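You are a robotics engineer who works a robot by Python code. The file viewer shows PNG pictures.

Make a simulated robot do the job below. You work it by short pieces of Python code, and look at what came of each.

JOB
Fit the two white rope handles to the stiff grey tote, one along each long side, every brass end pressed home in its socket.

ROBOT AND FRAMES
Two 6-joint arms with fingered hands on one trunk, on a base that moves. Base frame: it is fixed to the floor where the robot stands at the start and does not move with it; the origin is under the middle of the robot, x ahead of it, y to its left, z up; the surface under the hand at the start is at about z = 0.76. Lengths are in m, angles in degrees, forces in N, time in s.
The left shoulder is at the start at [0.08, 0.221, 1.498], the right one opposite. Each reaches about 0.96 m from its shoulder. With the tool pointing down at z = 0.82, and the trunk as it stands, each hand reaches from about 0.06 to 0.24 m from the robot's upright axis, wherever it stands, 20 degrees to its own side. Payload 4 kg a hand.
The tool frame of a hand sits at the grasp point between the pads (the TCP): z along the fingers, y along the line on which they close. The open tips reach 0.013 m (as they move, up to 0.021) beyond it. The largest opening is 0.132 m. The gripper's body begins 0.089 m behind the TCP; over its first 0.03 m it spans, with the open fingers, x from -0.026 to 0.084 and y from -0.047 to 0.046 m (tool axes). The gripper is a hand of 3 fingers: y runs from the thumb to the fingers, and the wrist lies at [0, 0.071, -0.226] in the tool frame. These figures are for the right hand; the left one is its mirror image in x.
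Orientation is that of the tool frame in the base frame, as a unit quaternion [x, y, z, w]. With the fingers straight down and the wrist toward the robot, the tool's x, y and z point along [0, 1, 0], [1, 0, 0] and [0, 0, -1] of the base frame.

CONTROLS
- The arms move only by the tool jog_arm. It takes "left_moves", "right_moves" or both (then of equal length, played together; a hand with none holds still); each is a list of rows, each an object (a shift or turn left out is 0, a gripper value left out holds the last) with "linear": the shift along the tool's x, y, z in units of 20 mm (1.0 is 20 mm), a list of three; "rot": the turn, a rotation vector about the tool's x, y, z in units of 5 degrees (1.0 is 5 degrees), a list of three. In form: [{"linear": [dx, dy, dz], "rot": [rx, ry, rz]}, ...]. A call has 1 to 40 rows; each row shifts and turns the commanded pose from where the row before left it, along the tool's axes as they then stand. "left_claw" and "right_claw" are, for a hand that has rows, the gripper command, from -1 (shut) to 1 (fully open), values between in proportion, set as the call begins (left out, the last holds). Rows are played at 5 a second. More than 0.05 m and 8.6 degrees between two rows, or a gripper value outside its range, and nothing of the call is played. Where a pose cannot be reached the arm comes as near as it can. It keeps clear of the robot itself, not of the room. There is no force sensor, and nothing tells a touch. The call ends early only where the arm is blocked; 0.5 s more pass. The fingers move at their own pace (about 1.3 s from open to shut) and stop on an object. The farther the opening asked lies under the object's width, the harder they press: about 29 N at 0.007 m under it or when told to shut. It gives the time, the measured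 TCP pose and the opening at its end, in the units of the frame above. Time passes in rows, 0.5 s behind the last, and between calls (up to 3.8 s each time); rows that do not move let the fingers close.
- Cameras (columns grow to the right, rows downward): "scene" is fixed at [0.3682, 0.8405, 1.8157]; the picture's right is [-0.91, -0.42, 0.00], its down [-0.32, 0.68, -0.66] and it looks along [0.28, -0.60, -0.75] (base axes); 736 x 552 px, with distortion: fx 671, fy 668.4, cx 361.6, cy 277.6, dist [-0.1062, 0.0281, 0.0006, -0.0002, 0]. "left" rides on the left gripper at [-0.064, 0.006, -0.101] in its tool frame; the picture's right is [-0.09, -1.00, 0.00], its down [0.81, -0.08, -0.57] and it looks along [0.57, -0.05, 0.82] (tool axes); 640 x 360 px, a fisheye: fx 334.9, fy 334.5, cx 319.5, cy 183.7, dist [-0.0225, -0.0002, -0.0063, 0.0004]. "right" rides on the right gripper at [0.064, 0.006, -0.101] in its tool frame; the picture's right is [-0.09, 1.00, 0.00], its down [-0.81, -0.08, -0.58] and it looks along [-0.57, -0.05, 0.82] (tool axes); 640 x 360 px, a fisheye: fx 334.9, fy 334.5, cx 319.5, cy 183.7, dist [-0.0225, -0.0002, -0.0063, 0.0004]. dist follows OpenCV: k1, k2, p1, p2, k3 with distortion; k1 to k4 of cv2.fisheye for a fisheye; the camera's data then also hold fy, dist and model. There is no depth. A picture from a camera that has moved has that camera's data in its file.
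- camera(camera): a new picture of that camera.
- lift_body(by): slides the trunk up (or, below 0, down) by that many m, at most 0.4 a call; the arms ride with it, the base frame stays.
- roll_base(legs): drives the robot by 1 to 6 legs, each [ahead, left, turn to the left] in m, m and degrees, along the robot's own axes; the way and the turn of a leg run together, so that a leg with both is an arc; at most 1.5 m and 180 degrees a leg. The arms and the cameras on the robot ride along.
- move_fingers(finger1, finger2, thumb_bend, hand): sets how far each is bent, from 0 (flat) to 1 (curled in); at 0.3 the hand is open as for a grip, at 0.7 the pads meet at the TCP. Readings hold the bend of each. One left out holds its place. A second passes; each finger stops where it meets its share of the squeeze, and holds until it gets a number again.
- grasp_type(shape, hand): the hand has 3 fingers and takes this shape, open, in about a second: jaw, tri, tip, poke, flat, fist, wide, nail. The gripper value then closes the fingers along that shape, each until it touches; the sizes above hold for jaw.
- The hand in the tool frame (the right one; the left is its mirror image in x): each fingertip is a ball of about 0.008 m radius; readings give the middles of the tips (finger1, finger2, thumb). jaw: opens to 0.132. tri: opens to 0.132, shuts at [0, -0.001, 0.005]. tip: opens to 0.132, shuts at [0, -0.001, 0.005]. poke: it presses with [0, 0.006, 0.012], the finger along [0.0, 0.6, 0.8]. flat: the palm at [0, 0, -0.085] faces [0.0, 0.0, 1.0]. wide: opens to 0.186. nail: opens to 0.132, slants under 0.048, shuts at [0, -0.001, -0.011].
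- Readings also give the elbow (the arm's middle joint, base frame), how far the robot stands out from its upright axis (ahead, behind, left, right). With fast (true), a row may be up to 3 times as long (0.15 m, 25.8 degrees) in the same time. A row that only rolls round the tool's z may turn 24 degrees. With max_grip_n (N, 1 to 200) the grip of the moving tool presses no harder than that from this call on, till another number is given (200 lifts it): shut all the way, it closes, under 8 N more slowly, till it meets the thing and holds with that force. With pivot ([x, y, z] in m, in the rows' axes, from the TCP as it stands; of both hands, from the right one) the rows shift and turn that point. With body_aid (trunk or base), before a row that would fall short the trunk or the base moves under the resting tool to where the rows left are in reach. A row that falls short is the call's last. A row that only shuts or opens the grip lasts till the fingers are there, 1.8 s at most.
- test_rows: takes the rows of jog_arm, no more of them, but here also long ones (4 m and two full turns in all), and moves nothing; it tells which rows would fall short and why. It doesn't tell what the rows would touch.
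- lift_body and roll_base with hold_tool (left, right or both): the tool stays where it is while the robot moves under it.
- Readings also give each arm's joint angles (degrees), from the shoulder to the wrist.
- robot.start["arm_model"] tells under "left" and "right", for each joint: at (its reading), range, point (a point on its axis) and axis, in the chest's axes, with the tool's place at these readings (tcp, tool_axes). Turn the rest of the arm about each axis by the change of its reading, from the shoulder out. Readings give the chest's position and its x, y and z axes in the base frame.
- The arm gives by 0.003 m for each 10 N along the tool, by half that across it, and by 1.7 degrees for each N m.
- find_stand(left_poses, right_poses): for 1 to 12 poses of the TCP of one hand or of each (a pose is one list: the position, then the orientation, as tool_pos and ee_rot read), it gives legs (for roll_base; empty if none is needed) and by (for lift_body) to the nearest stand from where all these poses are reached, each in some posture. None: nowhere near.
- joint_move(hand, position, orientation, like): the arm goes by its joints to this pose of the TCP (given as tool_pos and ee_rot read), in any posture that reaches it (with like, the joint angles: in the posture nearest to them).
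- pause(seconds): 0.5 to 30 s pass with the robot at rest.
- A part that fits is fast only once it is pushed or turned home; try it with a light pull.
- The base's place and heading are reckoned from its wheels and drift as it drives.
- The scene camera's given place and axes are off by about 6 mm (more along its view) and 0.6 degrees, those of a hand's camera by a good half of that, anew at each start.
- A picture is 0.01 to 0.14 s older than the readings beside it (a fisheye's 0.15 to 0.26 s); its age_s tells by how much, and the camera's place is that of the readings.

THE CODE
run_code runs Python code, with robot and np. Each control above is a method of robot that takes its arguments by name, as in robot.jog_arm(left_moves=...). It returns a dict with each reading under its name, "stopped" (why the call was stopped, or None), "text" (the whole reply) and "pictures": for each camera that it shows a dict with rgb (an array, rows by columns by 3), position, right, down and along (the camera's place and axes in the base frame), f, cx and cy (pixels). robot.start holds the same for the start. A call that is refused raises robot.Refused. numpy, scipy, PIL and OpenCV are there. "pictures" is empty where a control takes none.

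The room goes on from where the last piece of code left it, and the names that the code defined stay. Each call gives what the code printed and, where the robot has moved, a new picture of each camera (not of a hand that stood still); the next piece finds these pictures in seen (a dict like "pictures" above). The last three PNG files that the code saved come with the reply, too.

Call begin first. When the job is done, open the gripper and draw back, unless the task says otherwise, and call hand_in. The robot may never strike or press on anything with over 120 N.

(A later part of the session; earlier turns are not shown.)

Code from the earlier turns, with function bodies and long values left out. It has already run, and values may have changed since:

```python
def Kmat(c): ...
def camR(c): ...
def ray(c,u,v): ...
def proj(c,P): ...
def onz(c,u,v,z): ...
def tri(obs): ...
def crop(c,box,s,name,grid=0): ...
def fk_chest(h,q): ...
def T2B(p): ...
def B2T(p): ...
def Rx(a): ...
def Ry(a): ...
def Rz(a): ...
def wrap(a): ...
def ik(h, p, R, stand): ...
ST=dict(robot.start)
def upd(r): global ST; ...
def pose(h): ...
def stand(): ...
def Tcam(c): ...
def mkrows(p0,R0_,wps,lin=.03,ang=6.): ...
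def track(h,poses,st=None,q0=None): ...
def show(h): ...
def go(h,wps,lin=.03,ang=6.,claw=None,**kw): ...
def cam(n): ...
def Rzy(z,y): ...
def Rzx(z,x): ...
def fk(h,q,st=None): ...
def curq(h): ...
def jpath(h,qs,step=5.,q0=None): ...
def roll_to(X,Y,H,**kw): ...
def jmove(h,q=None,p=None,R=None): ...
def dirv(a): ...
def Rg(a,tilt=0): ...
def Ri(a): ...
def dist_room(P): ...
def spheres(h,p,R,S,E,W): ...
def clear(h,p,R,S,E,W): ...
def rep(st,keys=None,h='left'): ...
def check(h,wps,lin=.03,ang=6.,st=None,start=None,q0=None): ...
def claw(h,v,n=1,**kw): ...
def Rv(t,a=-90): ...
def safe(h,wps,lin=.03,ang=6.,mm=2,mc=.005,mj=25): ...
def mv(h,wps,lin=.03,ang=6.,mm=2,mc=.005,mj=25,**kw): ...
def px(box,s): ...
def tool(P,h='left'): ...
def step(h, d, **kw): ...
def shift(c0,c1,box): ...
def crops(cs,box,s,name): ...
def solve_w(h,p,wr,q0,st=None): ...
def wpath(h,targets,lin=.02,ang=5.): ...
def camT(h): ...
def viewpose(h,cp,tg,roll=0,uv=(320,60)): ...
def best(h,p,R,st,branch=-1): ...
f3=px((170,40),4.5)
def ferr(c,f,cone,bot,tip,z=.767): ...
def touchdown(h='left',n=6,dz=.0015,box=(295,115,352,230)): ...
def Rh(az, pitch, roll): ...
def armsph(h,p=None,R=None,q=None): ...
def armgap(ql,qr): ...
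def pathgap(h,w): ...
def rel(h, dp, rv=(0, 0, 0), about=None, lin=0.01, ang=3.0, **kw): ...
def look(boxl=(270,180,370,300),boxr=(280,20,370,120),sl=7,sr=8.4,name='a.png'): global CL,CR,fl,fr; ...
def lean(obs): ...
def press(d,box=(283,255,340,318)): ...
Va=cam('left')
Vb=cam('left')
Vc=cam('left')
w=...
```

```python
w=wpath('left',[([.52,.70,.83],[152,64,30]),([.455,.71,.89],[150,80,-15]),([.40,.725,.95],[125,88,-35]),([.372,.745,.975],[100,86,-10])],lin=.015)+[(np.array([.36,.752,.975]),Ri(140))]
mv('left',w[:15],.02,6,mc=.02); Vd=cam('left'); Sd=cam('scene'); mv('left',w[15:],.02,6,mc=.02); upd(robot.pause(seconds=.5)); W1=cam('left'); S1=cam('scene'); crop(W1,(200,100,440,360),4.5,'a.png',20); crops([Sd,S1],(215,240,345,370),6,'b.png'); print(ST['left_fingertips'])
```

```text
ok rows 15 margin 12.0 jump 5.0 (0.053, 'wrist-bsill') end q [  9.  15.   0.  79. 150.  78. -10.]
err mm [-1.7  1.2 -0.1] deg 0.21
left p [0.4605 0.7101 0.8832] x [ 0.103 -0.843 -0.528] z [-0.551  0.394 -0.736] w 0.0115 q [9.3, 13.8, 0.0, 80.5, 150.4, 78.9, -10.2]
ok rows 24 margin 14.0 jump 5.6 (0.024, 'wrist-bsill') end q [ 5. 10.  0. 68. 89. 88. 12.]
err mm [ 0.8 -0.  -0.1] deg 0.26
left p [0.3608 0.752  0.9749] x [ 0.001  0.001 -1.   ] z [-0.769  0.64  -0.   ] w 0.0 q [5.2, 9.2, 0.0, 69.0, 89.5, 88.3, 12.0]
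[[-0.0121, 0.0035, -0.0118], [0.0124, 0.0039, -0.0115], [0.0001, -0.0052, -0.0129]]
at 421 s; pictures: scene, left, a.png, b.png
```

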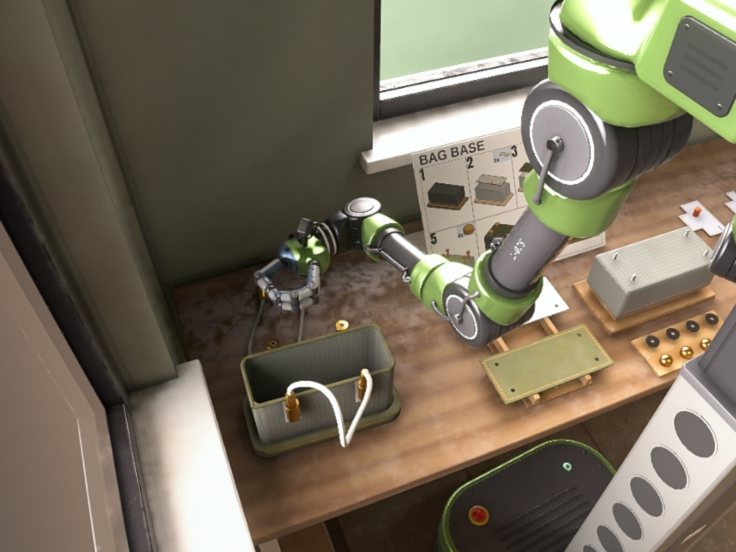

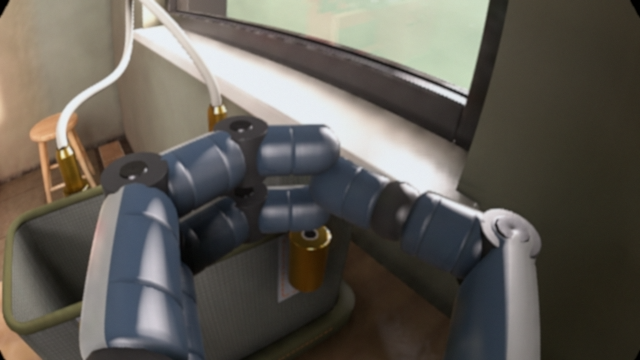

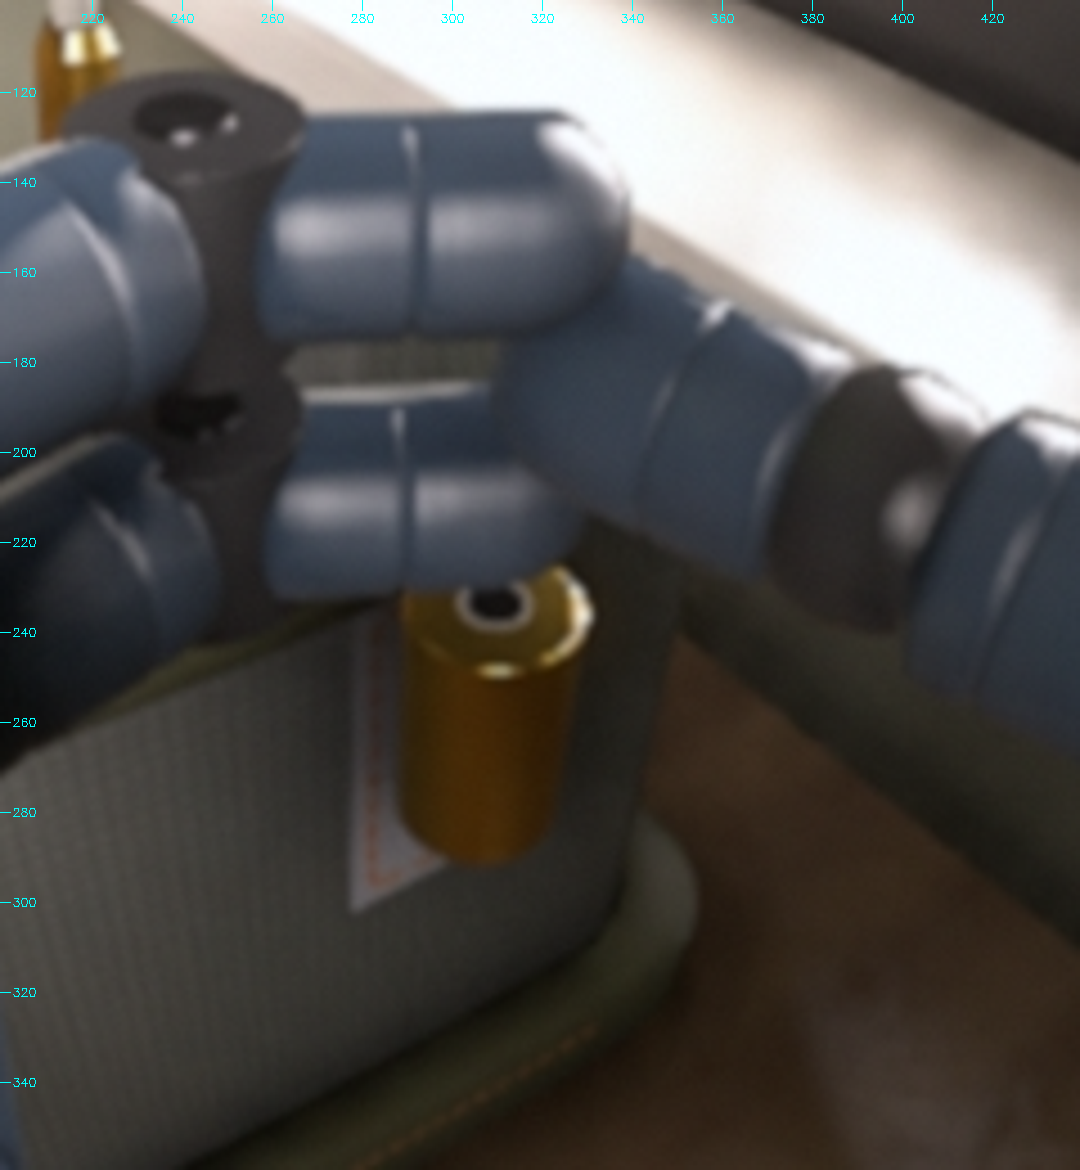

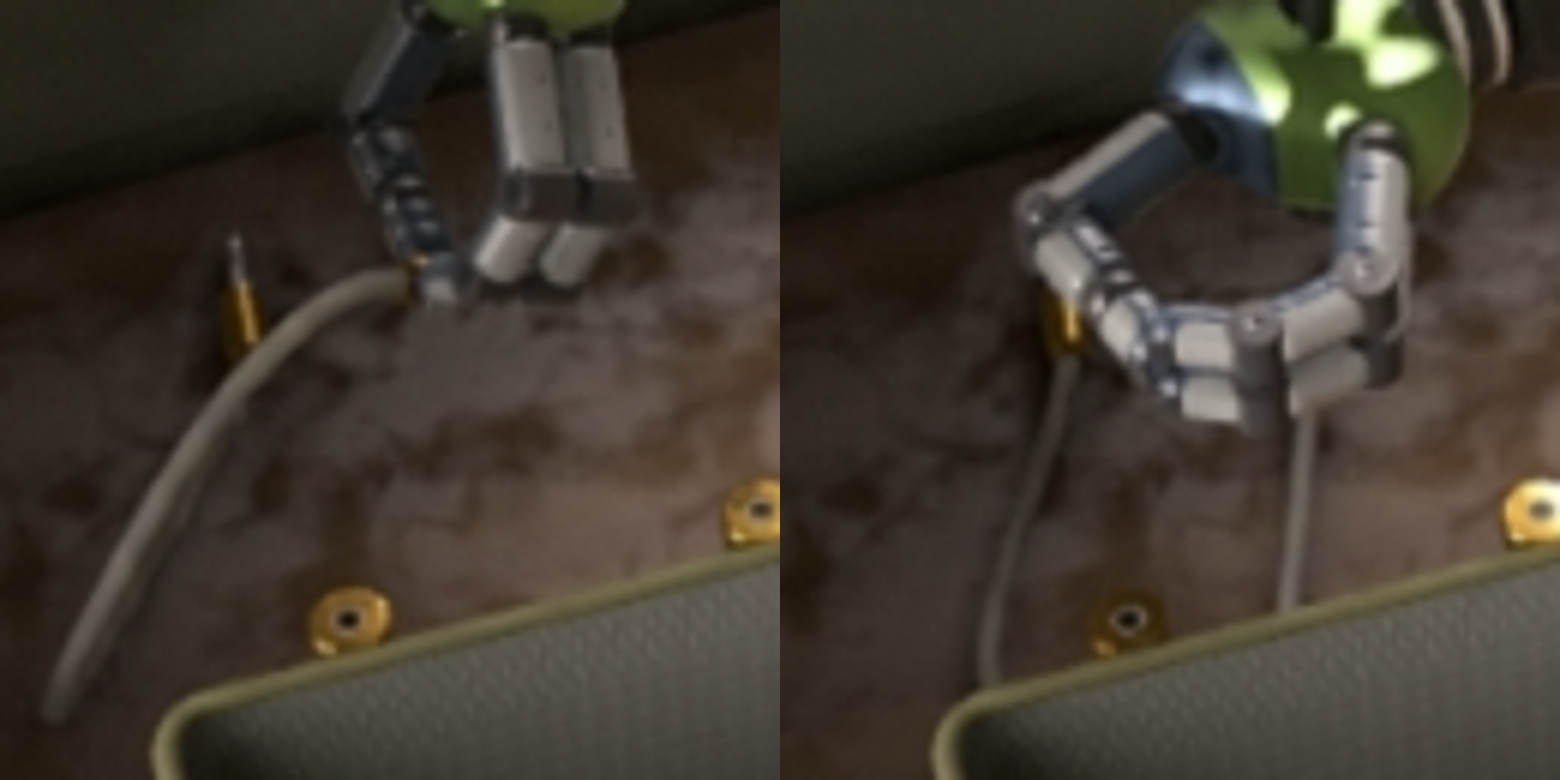

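```python
crops([Vc,Vd],(220,0,440,290),3.5,'a.png')
claw('left',0,max_grip_n=6)
mv('left',[(np.array([.395,.745,1.0]),Ri(140)@Ry(20)),(np.array([.45,.72,.96]),Rg(-25,0)@Ry(-35))],.025,6,mc=.02); upd(robot.pause(seconds=.5)); V1=cam('left'); crop(V1,(80,0,560,360),3,'b.png',20)
```

```text
0 w 0.066 [[-0.0114, 0.0396, 0.0015], [0.0113, 0.0397, 0.001], [0.0001, -0.0426, 0.0002]] [0.51, 0.51, 0.48]
ok rows 11 margin 22.0 jump 4.2 (0.033, 'wrist-bsill') end q [ 10.  17.   0.  87. 129.  93.  27.]
err mm [-0.7 -1.   0.9] deg 0.3
left p [0.4493 0.719  0.9609] x [ 0.742 -0.348 -0.572] z [-0.521  0.238 -0.82 ] w 0.0662 q [9.7, 16.3, 0.0, 88.3, 129.5, 93.8, 26.9]
at 427 s; pictures: scene, left, a.png, b.png
```

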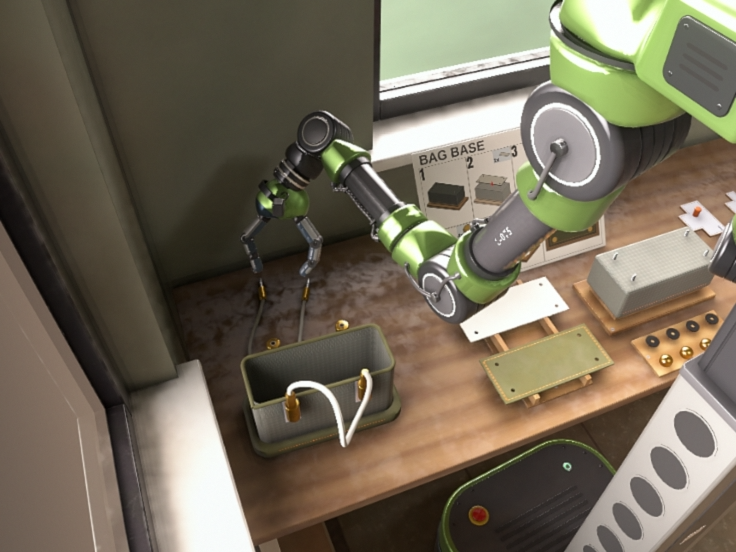

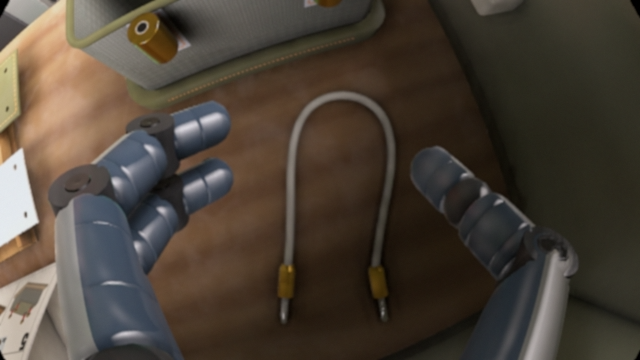

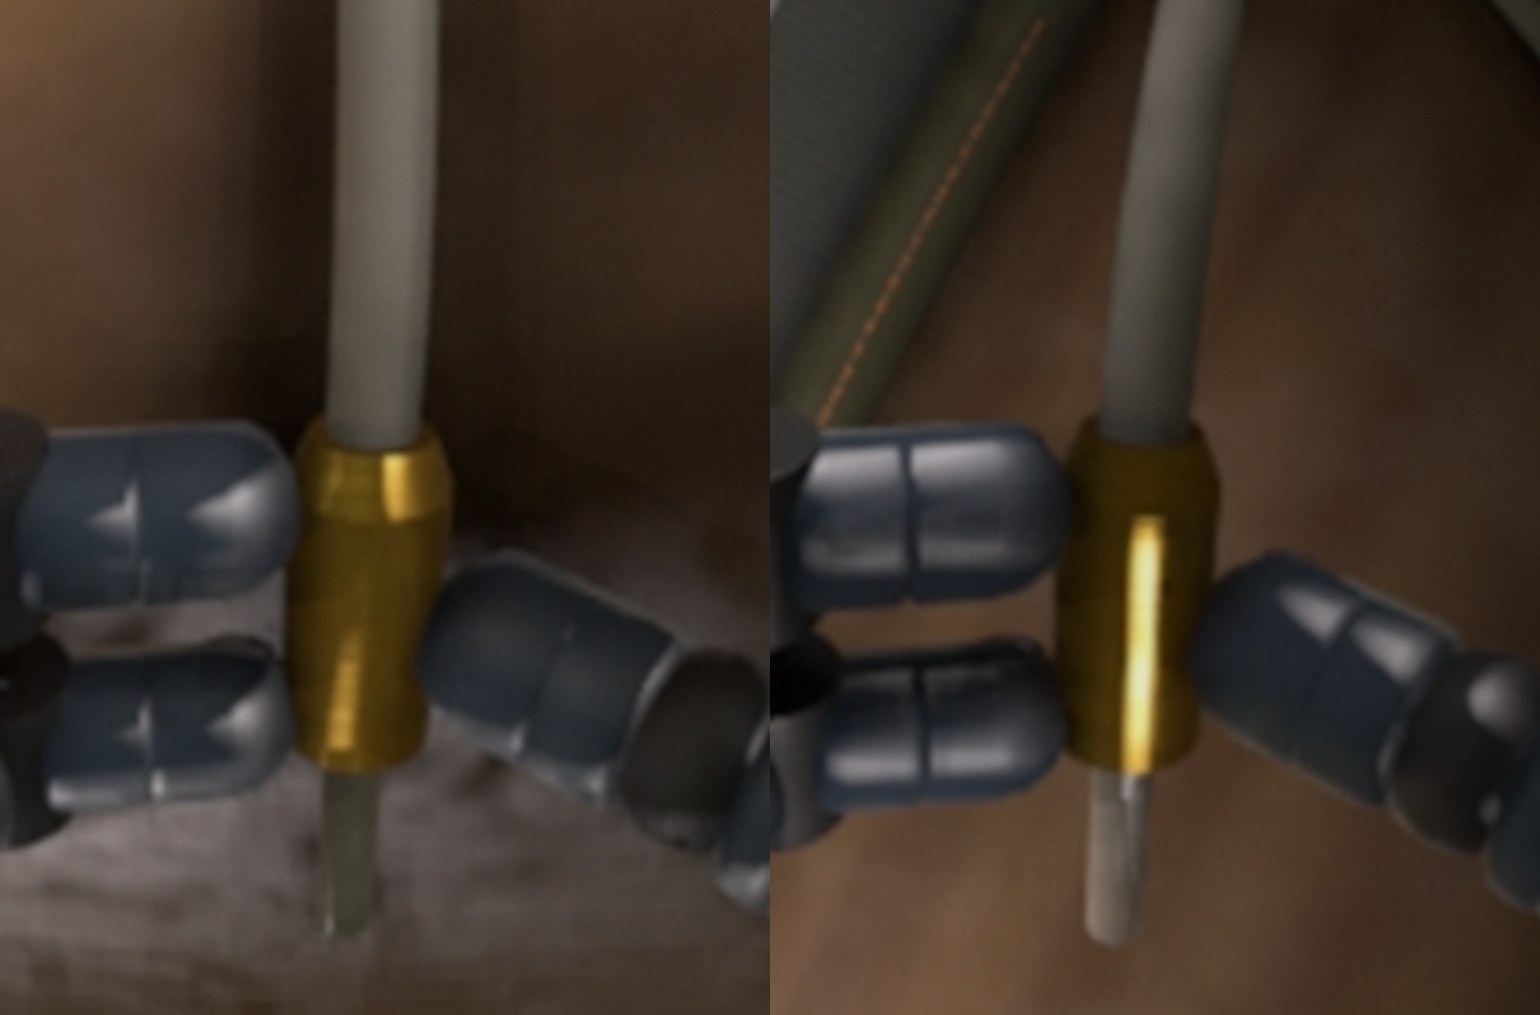

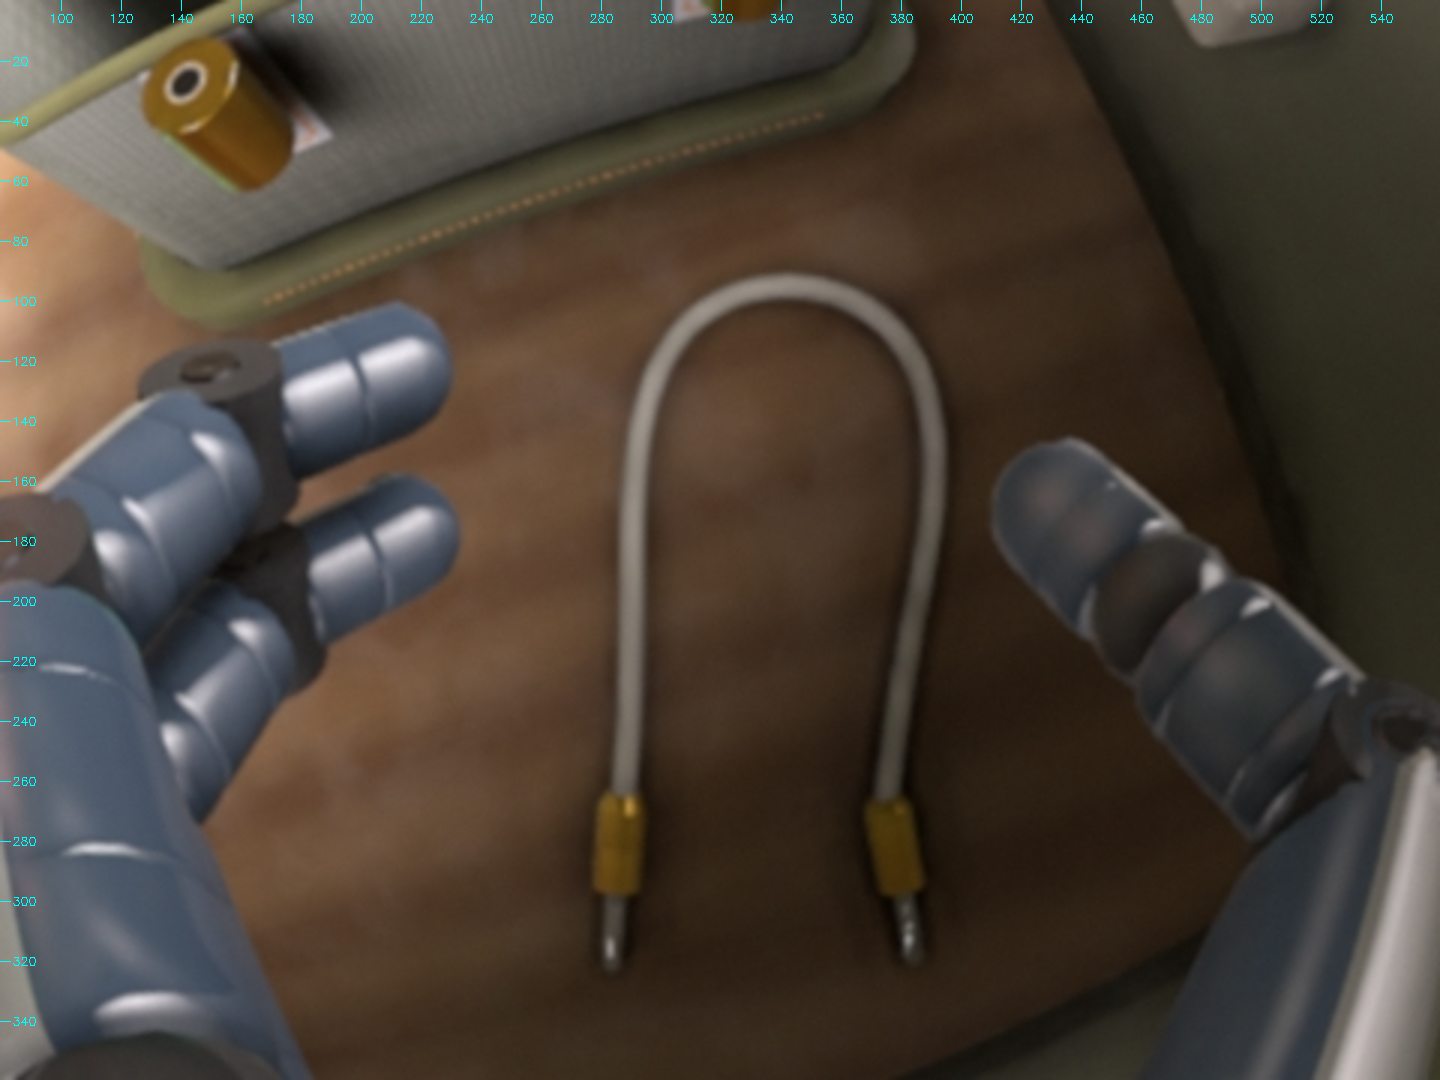

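```python
f=px((80,0),3)
C2,a2=ferr(V1,f,(620,810),(616,893),(611,968),.770)
C,aB=ferr(V1,f,(889,814),(902,890),(912,960),.770)
RgB=Rg(aB,-4); pg=C-RgB@np.array([0,-.001,-.011]); print(pg)
claw('left',-.55)
mv('left',[(np.array([pg[0]-.03,pg[1],.88]),RgB@Ry(-10)),(np.array([pg[0],pg[1],.82]),RgB),(np.array([pg[0],pg[1],.795]),RgB)],.02,5,mc=.015); upd(robot.pause(seconds=.5)); V2=cam('left'); crop(V2,(170,40,470,280),4.5,'a.png',20)
```

```text
cone,bot,tip [array([0.5232, 0.6674, 0.77  ]), array([0.5491, 0.6556, 0.77  ]), array([0.5737, 0.6438, 0.77  ])] len 0.028384864081476138 0.02731311240657383 az -25.024380442836055
cone,bot,tip [array([0.5564, 0.747 , 0.77  ]), array([0.5834, 0.7427, 0.77  ]), array([0.6096, 0.7379, 0.77  ])] len 0.02732992114280915 0.026641169137477275 az -9.721924991909065
[0.5696 0.7431 0.7591]
-0.55 w 0.0294 [[-0.0121, 0.0223, -0.0101], [0.0115, 0.0236, -0.0105], [-0.0001, -0.0235, -0.0126]] [0.66, 0.66, 0.48]
ok rows 13 margin 16.7 jump 4.4 (0.024, 'wrist-wall') end q [ 18.  29.   0.  48. 146.  60.  69.]
err mm [ 1.2  0.2 -1. ] deg 0.24
left p [0.5708 0.7433 0.794 ] x [ 0.985 -0.17   0.002] z [-0.011 -0.073 -0.997] w 0.0294 q [18.0, 27.9, 0.0, 50.1, 146.4, 60.3, 67.9]
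at 432 s; pictures: scene, left, a.png
```

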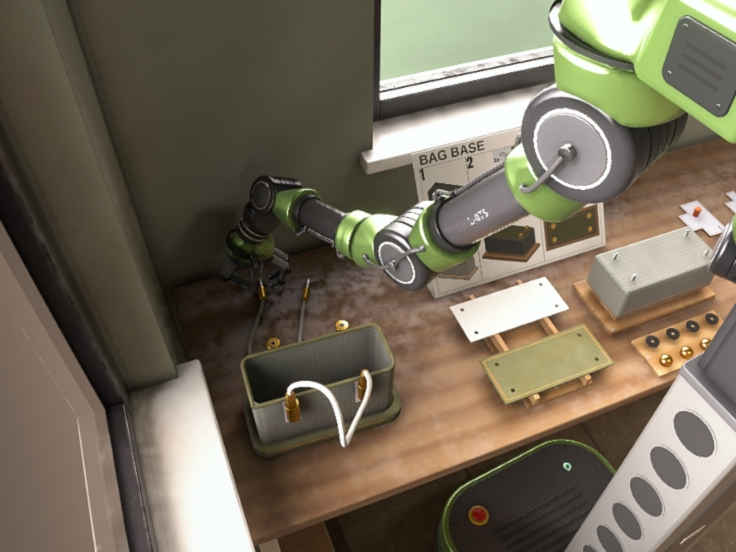

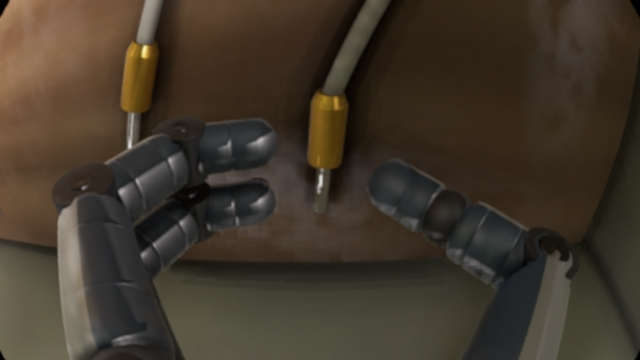

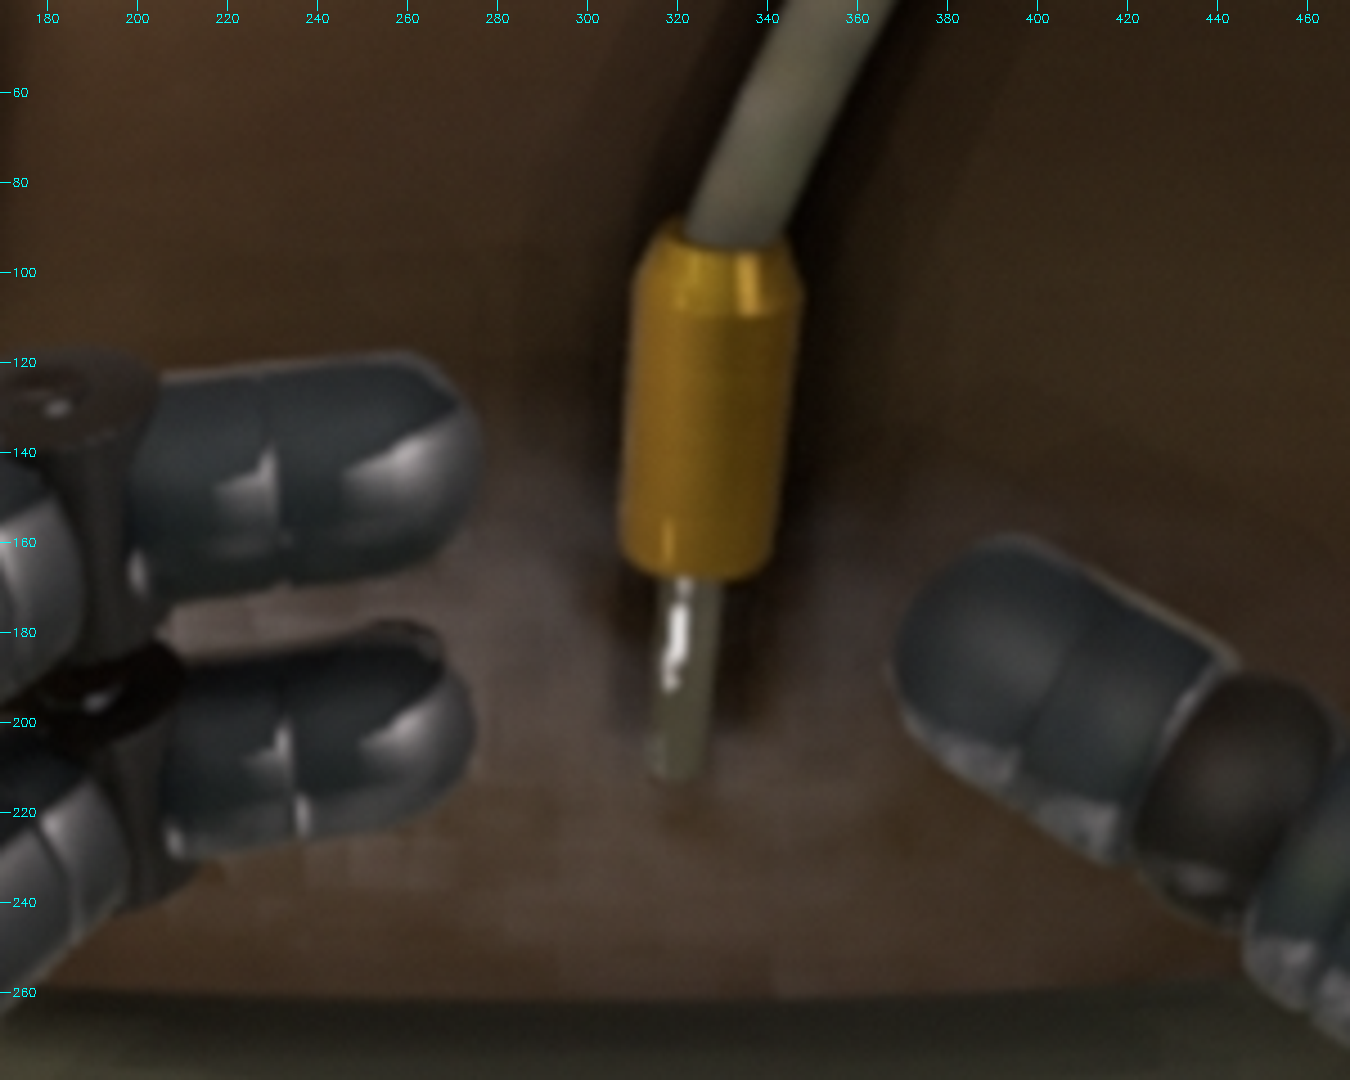

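```python
import inspect
C,aB=ferr(V2,f3,(718,290),(696,547),(675,770),z=.770); print(C,aB)
show('left')
crop(V2,(170,40,470,300),4.5,'v2.png')
```

```text
cone,bot,tip [array([0.5548, 0.7464, 0.77  ]), array([0.5815, 0.7426, 0.77  ]), array([0.6094, 0.7383, 0.77  ])] len 0.026935172858180433 0.02829178594535014 az -8.41817451968823
[0.5681 0.7445 0.77  ] -8.41817451968823
left p [0.5707 0.7432 0.7941] x [ 0.985 -0.17   0.002] z [-0.011 -0.073 -0.997] w 0.0294 q [18.0, 27.9, 0.0, 50.2, 146.4, 60.3, 67.9]
at 432 s; pictures: v2.png
```

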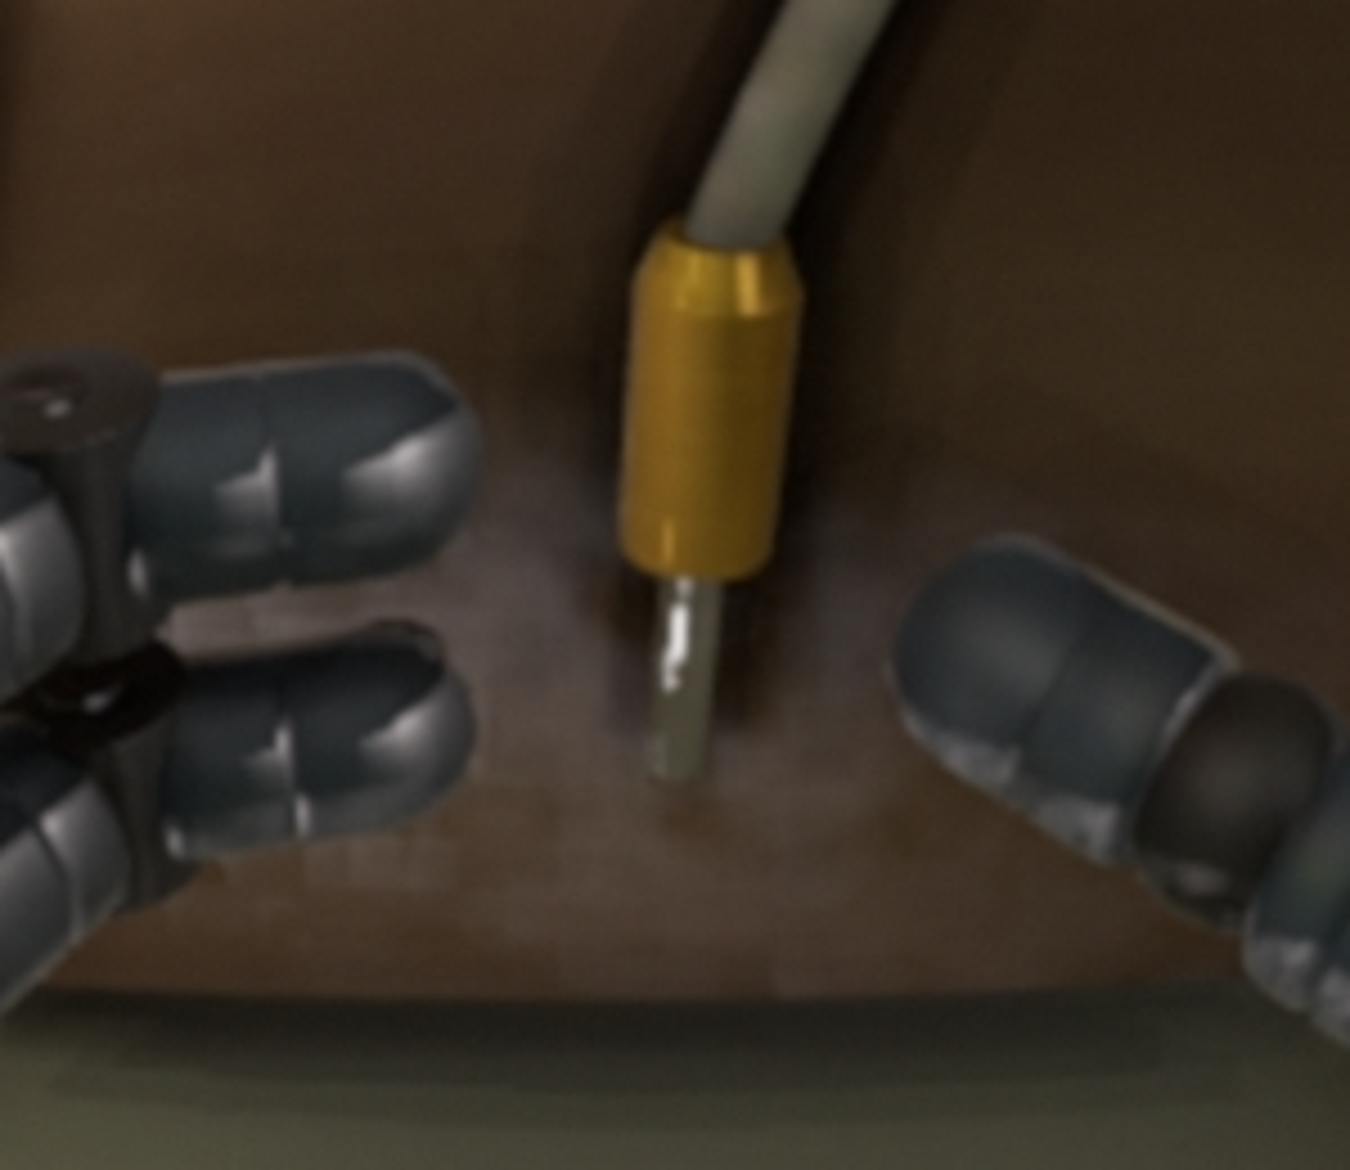

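```python
RgB=Rg(aB,-4); pg=C-RgB@np.array([-.004,-.001,-.011]); print(pg)
mv('left',[([pg[0],pg[1],.78],RgB),([pg[0],pg[1],.7635],RgB)],lin=.008,mc=-1)
upd(robot.pause(seconds=.5)); V3=cam('left'); show('left'); crop(V3,(250,90,400,290),6,'v3.png',10)
```

```text
[0.5718 0.7422 0.7591]
ok rows 5 margin 19.1 jump 5.1 (0.029, 'wrist-wall') end q [ 18.  33.   0.  35. 142.  53.  76.]
err mm [-1.2  0.   0.6] deg 0.21
left p [0.5706 0.7422 0.7641] x [ 0.99  -0.144 -0.   ] z [-0.01  -0.066 -0.998] w 0.0294 q [17.7, 31.3, 0.0, 39.2, 142.8, 55.0, 74.9]
left p [0.5706 0.742  0.7642] x [ 0.99  -0.144 -0.   ] z [-0.01  -0.066 -0.998] w 0.0294 q [17.7, 31.2, 0.0, 39.2, 142.8, 55.0, 74.9]
at 434 s; pictures: scene, left, v3.png
```

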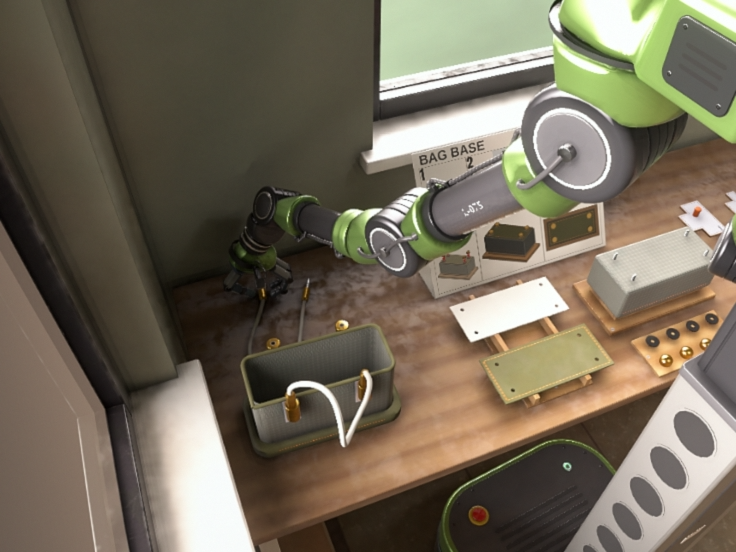

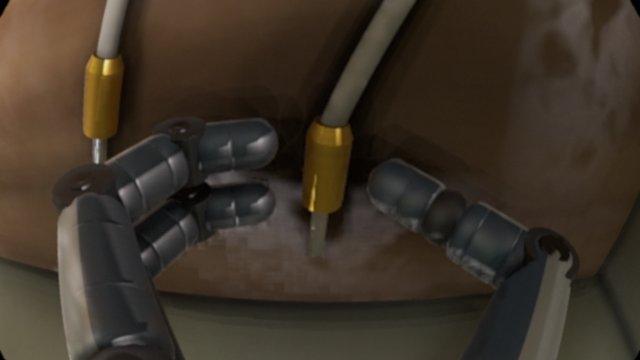

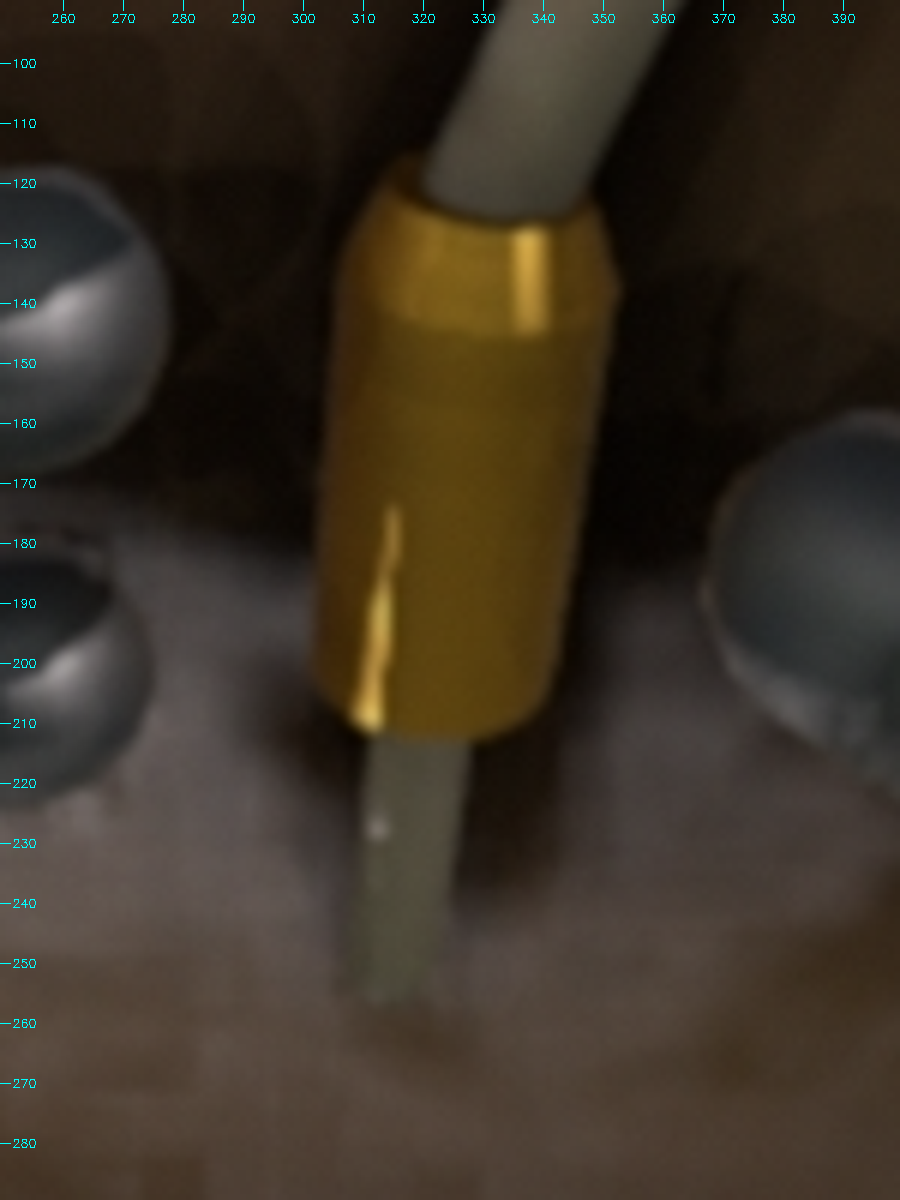

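```python
step('left',[0.0002,.001,-.002])
V4=touchdown(); show('left'); crop(V4,(250,90,400,290),6,'v3.png',10)
```

```text
moved [-0.3  1.1 -2.7] now [0.5703 0.7431 0.7615] rot [0. 0. 0.] w 0.0294 [[-0.0122, 0.0232, -0.0095], [0.0115, 0.0233, -0.0109], [0.0004, -0.0239, -0.0115]]
moved [ 0.4  0.8 -1. ] now [0.5709 0.7441 0.7606] rot [0.05 0.1  0.  ] w 0.0295 [[-0.0122, 0.0232, -0.0095], [0.0115, 0.0233, -0.0109], [0.0004, -0.0239, -0.0115]]
   shift [-1.31  2.71  0.94]
moved [ 0.1  0.1 -0.5] now [0.5709 0.7439 0.7601] rot [0.05 0.1  0.  ] w 0.0297 [[-0.0122, 0.0232, -0.0095], [0.0115, 0.0233, -0.0109], [0.0004, -0.0239, -0.0115]]
   shift [-0.67  0.89  0.97]
moved [0.  0.3 1. ] now [0.5712 0.7442 0.7602] rot [ 0.26  0.   -0.05] w 0.0291 [[-0.0122, 0.0232, -0.0095], [0.0115, 0.0233, -0.0109], [-0.0002, -0.0226, -0.0118]]
   shift [-2.   -1.87  0.97]
left p [0.5712 0.7443 0.7604] x [ 0.99  -0.143  0.003] z [-0.005 -0.061 -0.998] w 0.0289 q [17.7, 32.8, 0.0, 35.5, 141.4, 53.2, 76.8]
at 438 s; pictures: scene, left, v3.png
```

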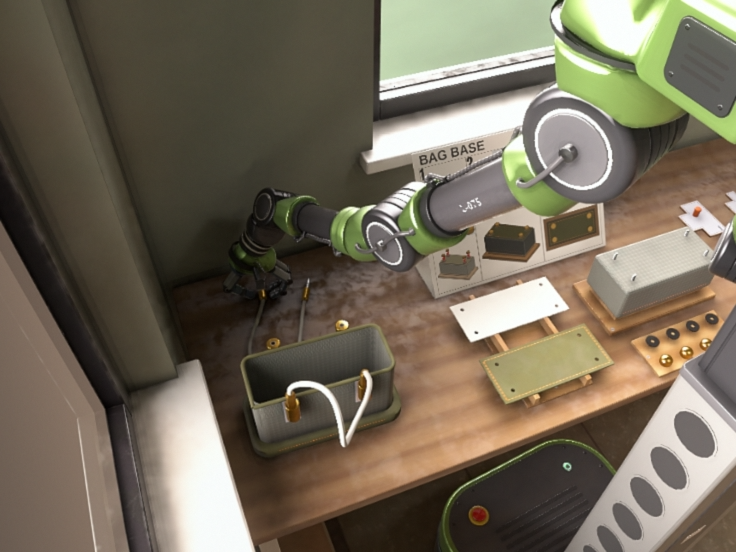

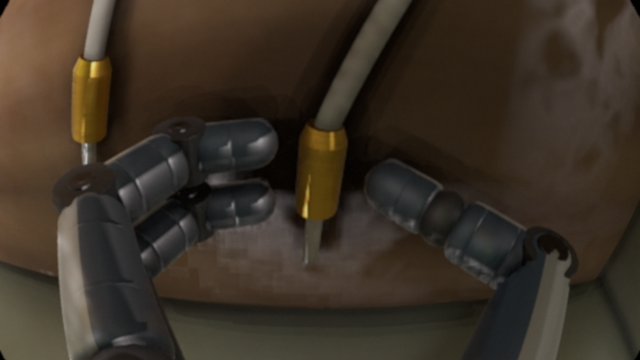

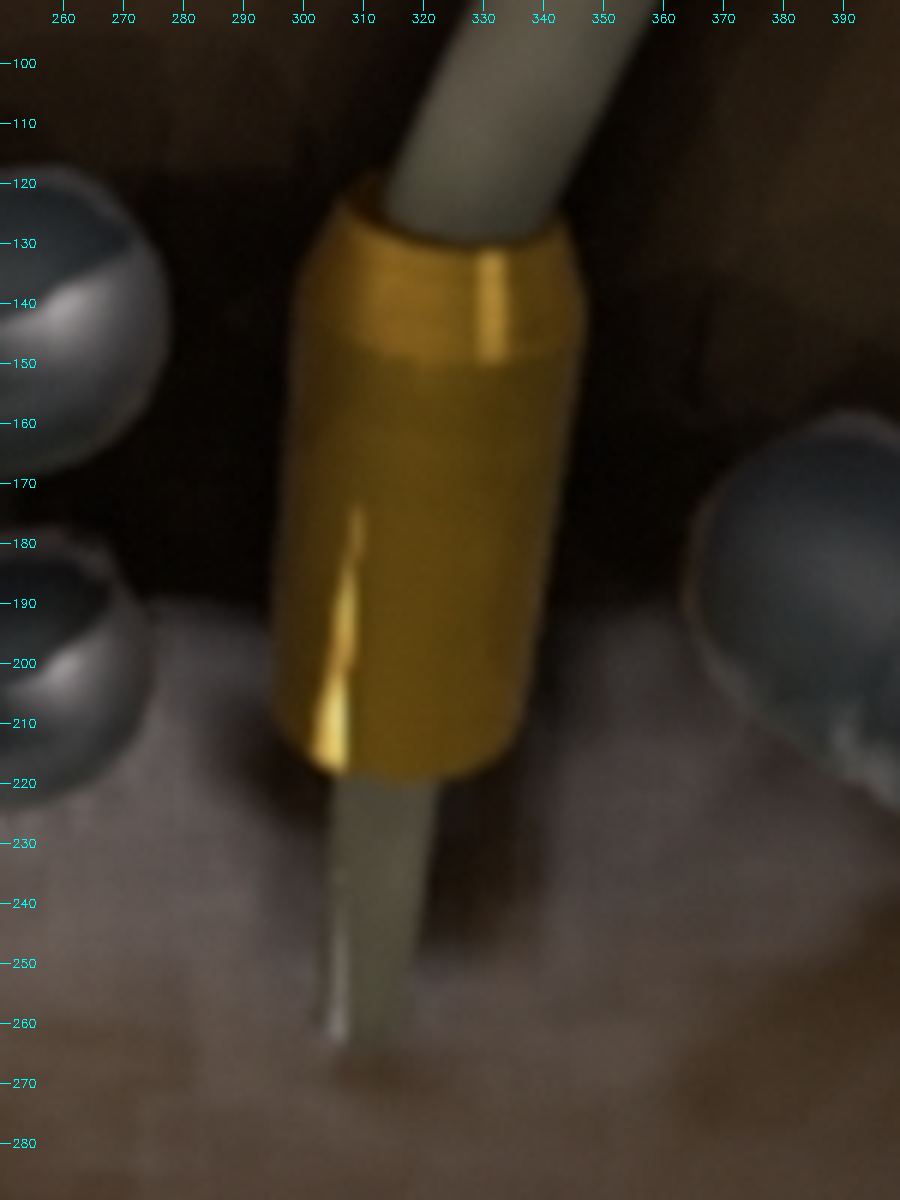

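```python
claw('left',-1,max_grip_n=5)
step('left',[0,0,-.001])
claw('left',-1,2)
step('left',[0,0,.018],lin=.006)
claw('left',-1,2,max_grip_n=7)
V5=cam('left'); show('left'); crop(V5,(250,90,400,290),6,'v3.png',10)
```

```text
-1 w 0.0127 [[-0.0121, 0.0138, -0.0111], [0.0116, 0.0137, -0.0109], [0.0012, -0.0138, -0.0131]] [0.72, 0.72, 0.52]
moved [-0.1 -0.1  0. ] now [0.5718 0.7437 0.7575] rot [0. 0. 0.] w 0.0124 [[-0.0121, 0.0138, -0.0111], [0.0116, 0.0137, -0.0109], [0.0012, -0.0138, -0.0131]]
-1 w 0.0123 [[-0.0121, 0.0138, -0.0111], [0.0116, 0.0137, -0.0109], [0.0012, -0.0138, -0.0131]] [0.72, 0.72, 0.53]
moved [-0.6  0.7 17.5] now [0.5712 0.7446 0.7749] rot [-0.15 -0.05 -0.  ] w 0.0124 [[-0.0121, 0.0138, -0.0111], [0.0116, 0.0137, -0.0109], [0.0012, -0.0138, -0.0131]]
-1 w 0.0117 [[-0.0121, 0.0138, -0.0111], [0.0116, 0.0137, -0.0109], [0.0012, -0.0138, -0.0131]] [0.72, 0.72, 0.53]
left p [0.5712 0.7446 0.7749] x [ 0.989 -0.146 -0.001] z [-0.011 -0.064 -0.998] w 0.0117 q [17.9, 30.2, 0.0, 42.8, 143.9, 56.9, 72.9]
at 442 s; pictures: scene, left, v3.png
```

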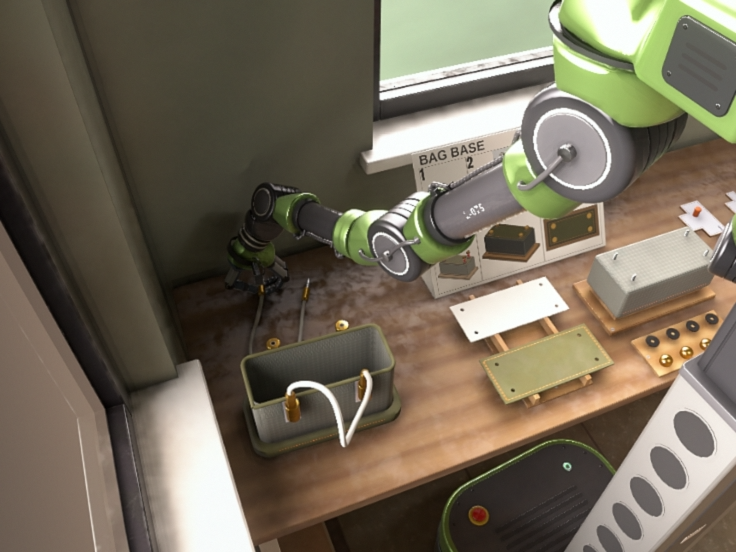

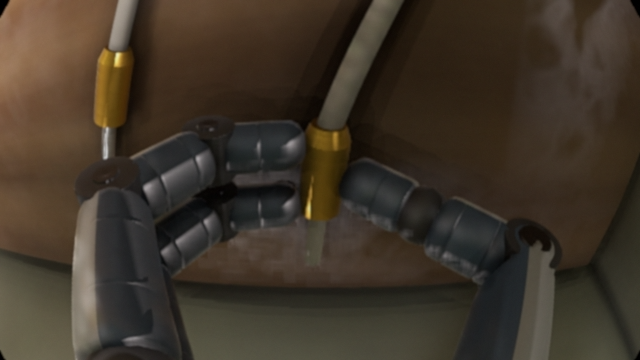

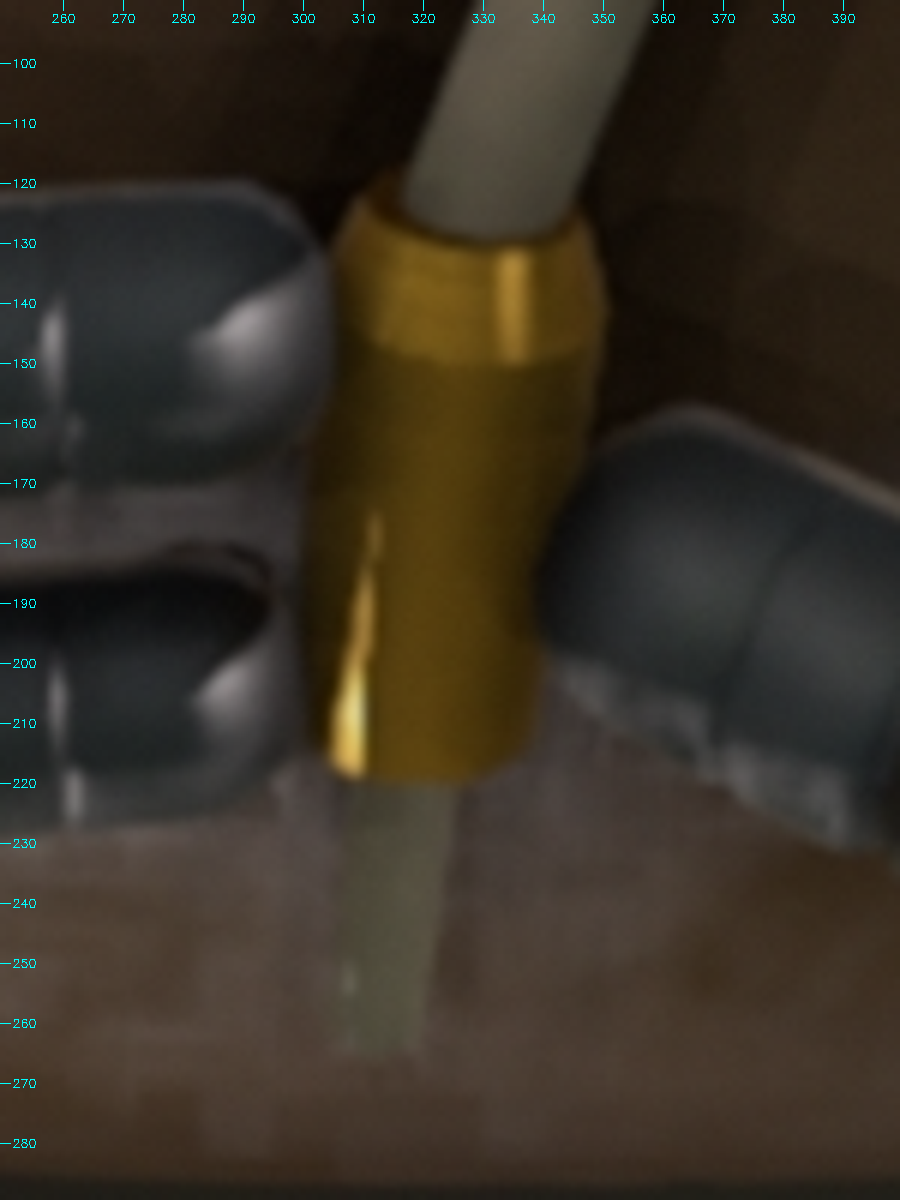

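```python
P=wpath('left',[([.53,.745,.84],[152,64,30]),([.46,.745,.90],[150,80,-15]),([.405,.745,.955],[125,88,-35]),([.372,.75,.978],[100,86,-10])])+[([.36,.752,.978],Ri(140))]
for p,R in P[::2]: print(np.round(p,3),'pin',np.round(R[:,0],2),'z',np.round(R[:,2],2),'y',np.round(R[:,1],2))
print(len(P)); safe('left',P)
```

```text
[0.567 0.745 0.782] pin [ 0.98 -0.2  -0.01] z [-0.02 -0.05 -1.  ] y [-0.2  -0.98  0.06]
[0.557 0.745 0.797] pin [ 0.95 -0.3  -0.06] z [-0.08 -0.03 -1.  ] y [-0.3  -0.95  0.06]
[0.548 0.745 0.811] pin [ 0.9  -0.41 -0.12] z [-0.14 -0.01 -0.99] y [-0.4  -0.91  0.07]
[0.539 0.745 0.826] pin [ 0.84 -0.51 -0.18] z [-0.19  0.02 -0.98] y [-0.5  -0.86  0.08]
[0.53  0.745 0.84 ] pin [ 0.76 -0.61 -0.23] z [-0.25  0.05 -0.97] y [-0.6  -0.79  0.11]
[0.514 0.745 0.853] pin [ 0.64 -0.69 -0.34] z [-0.35  0.12 -0.93] y [-0.68 -0.71  0.17]
[0.499 0.745 0.867] pin [ 0.49 -0.76 -0.42] z [-0.45  0.2  -0.87] y [-0.75 -0.62  0.24]
[0.483 0.745 0.88 ] pin [ 0.33 -0.81 -0.49] z [-0.52  0.27 -0.81] y [-0.78 -0.52  0.33]
[0.468 0.745 0.893] pin [ 0.16 -0.83 -0.53] z [-0.58  0.36 -0.73] y [-0.8  -0.42  0.43]
[0.449 0.745 0.911] pin [-0.05 -0.8  -0.6 ] z [-0.63  0.49 -0.6 ] y [-0.77 -0.35  0.53]
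[0.427 0.745 0.933] pin [-0.28 -0.69 -0.67] z [-0.67  0.64 -0.38] y [-0.69 -0.34  0.64]
[0.405 0.745 0.955] pin [-0.5  -0.56 -0.65] z [-0.67  0.74 -0.12] y [-0.55 -0.38  0.75]
[0.392 0.747 0.964] pin [-0.43 -0.45 -0.78] z [-0.7   0.71 -0.03] y [-0.57 -0.54  0.62]
[0.379 0.749 0.973] pin [-0.35 -0.31 -0.89] z [-0.72  0.69  0.04] y [-0.6  -0.65  0.46]
[0.36  0.752 0.978] pin [ 0.  0. -1.] z [-0.77  0.64  0.  ] y [-0.64 -0.77 -0.  ]
29
ok rows 38 margin 12.0 jump 5.5 (0.023, 'wrist-bsill') end q [ 5.  9.  0. 69. 90. 88. 12.]
at 442 s; pictures: none, as the robot has not moved
```

```python
claw('left',-1,1,max_grip_n=9)
go('left',P[:18])
print(ST['left_grip_width'])
V6=cam('left'); crop(V6,(250,90,400,290),5,'v3.png',10); crop(cam('scene'),(180,160,440,460),4,'s.png')
```

```text
-1 w 0.0111 [[-0.0123, 0.013, -0.0105], [0.0124, 0.0129, -0.0104], [0.0012, -0.0138, -0.0131]] [0.72, 0.72, 0.53]
err mm [ 1.5 -0.5 -1.6] deg 0.14
left p [0.4615 0.7445 0.8984] x [ 0.066 -0.84  -0.539] z [-0.603  0.397 -0.692] w 0.0112 q [12.5, 17.6, 0.0, 76.9, 149.9, 80.8, -15.1]
0.0112
at 447 s; pictures: scene, left, v3.png, s.png
```

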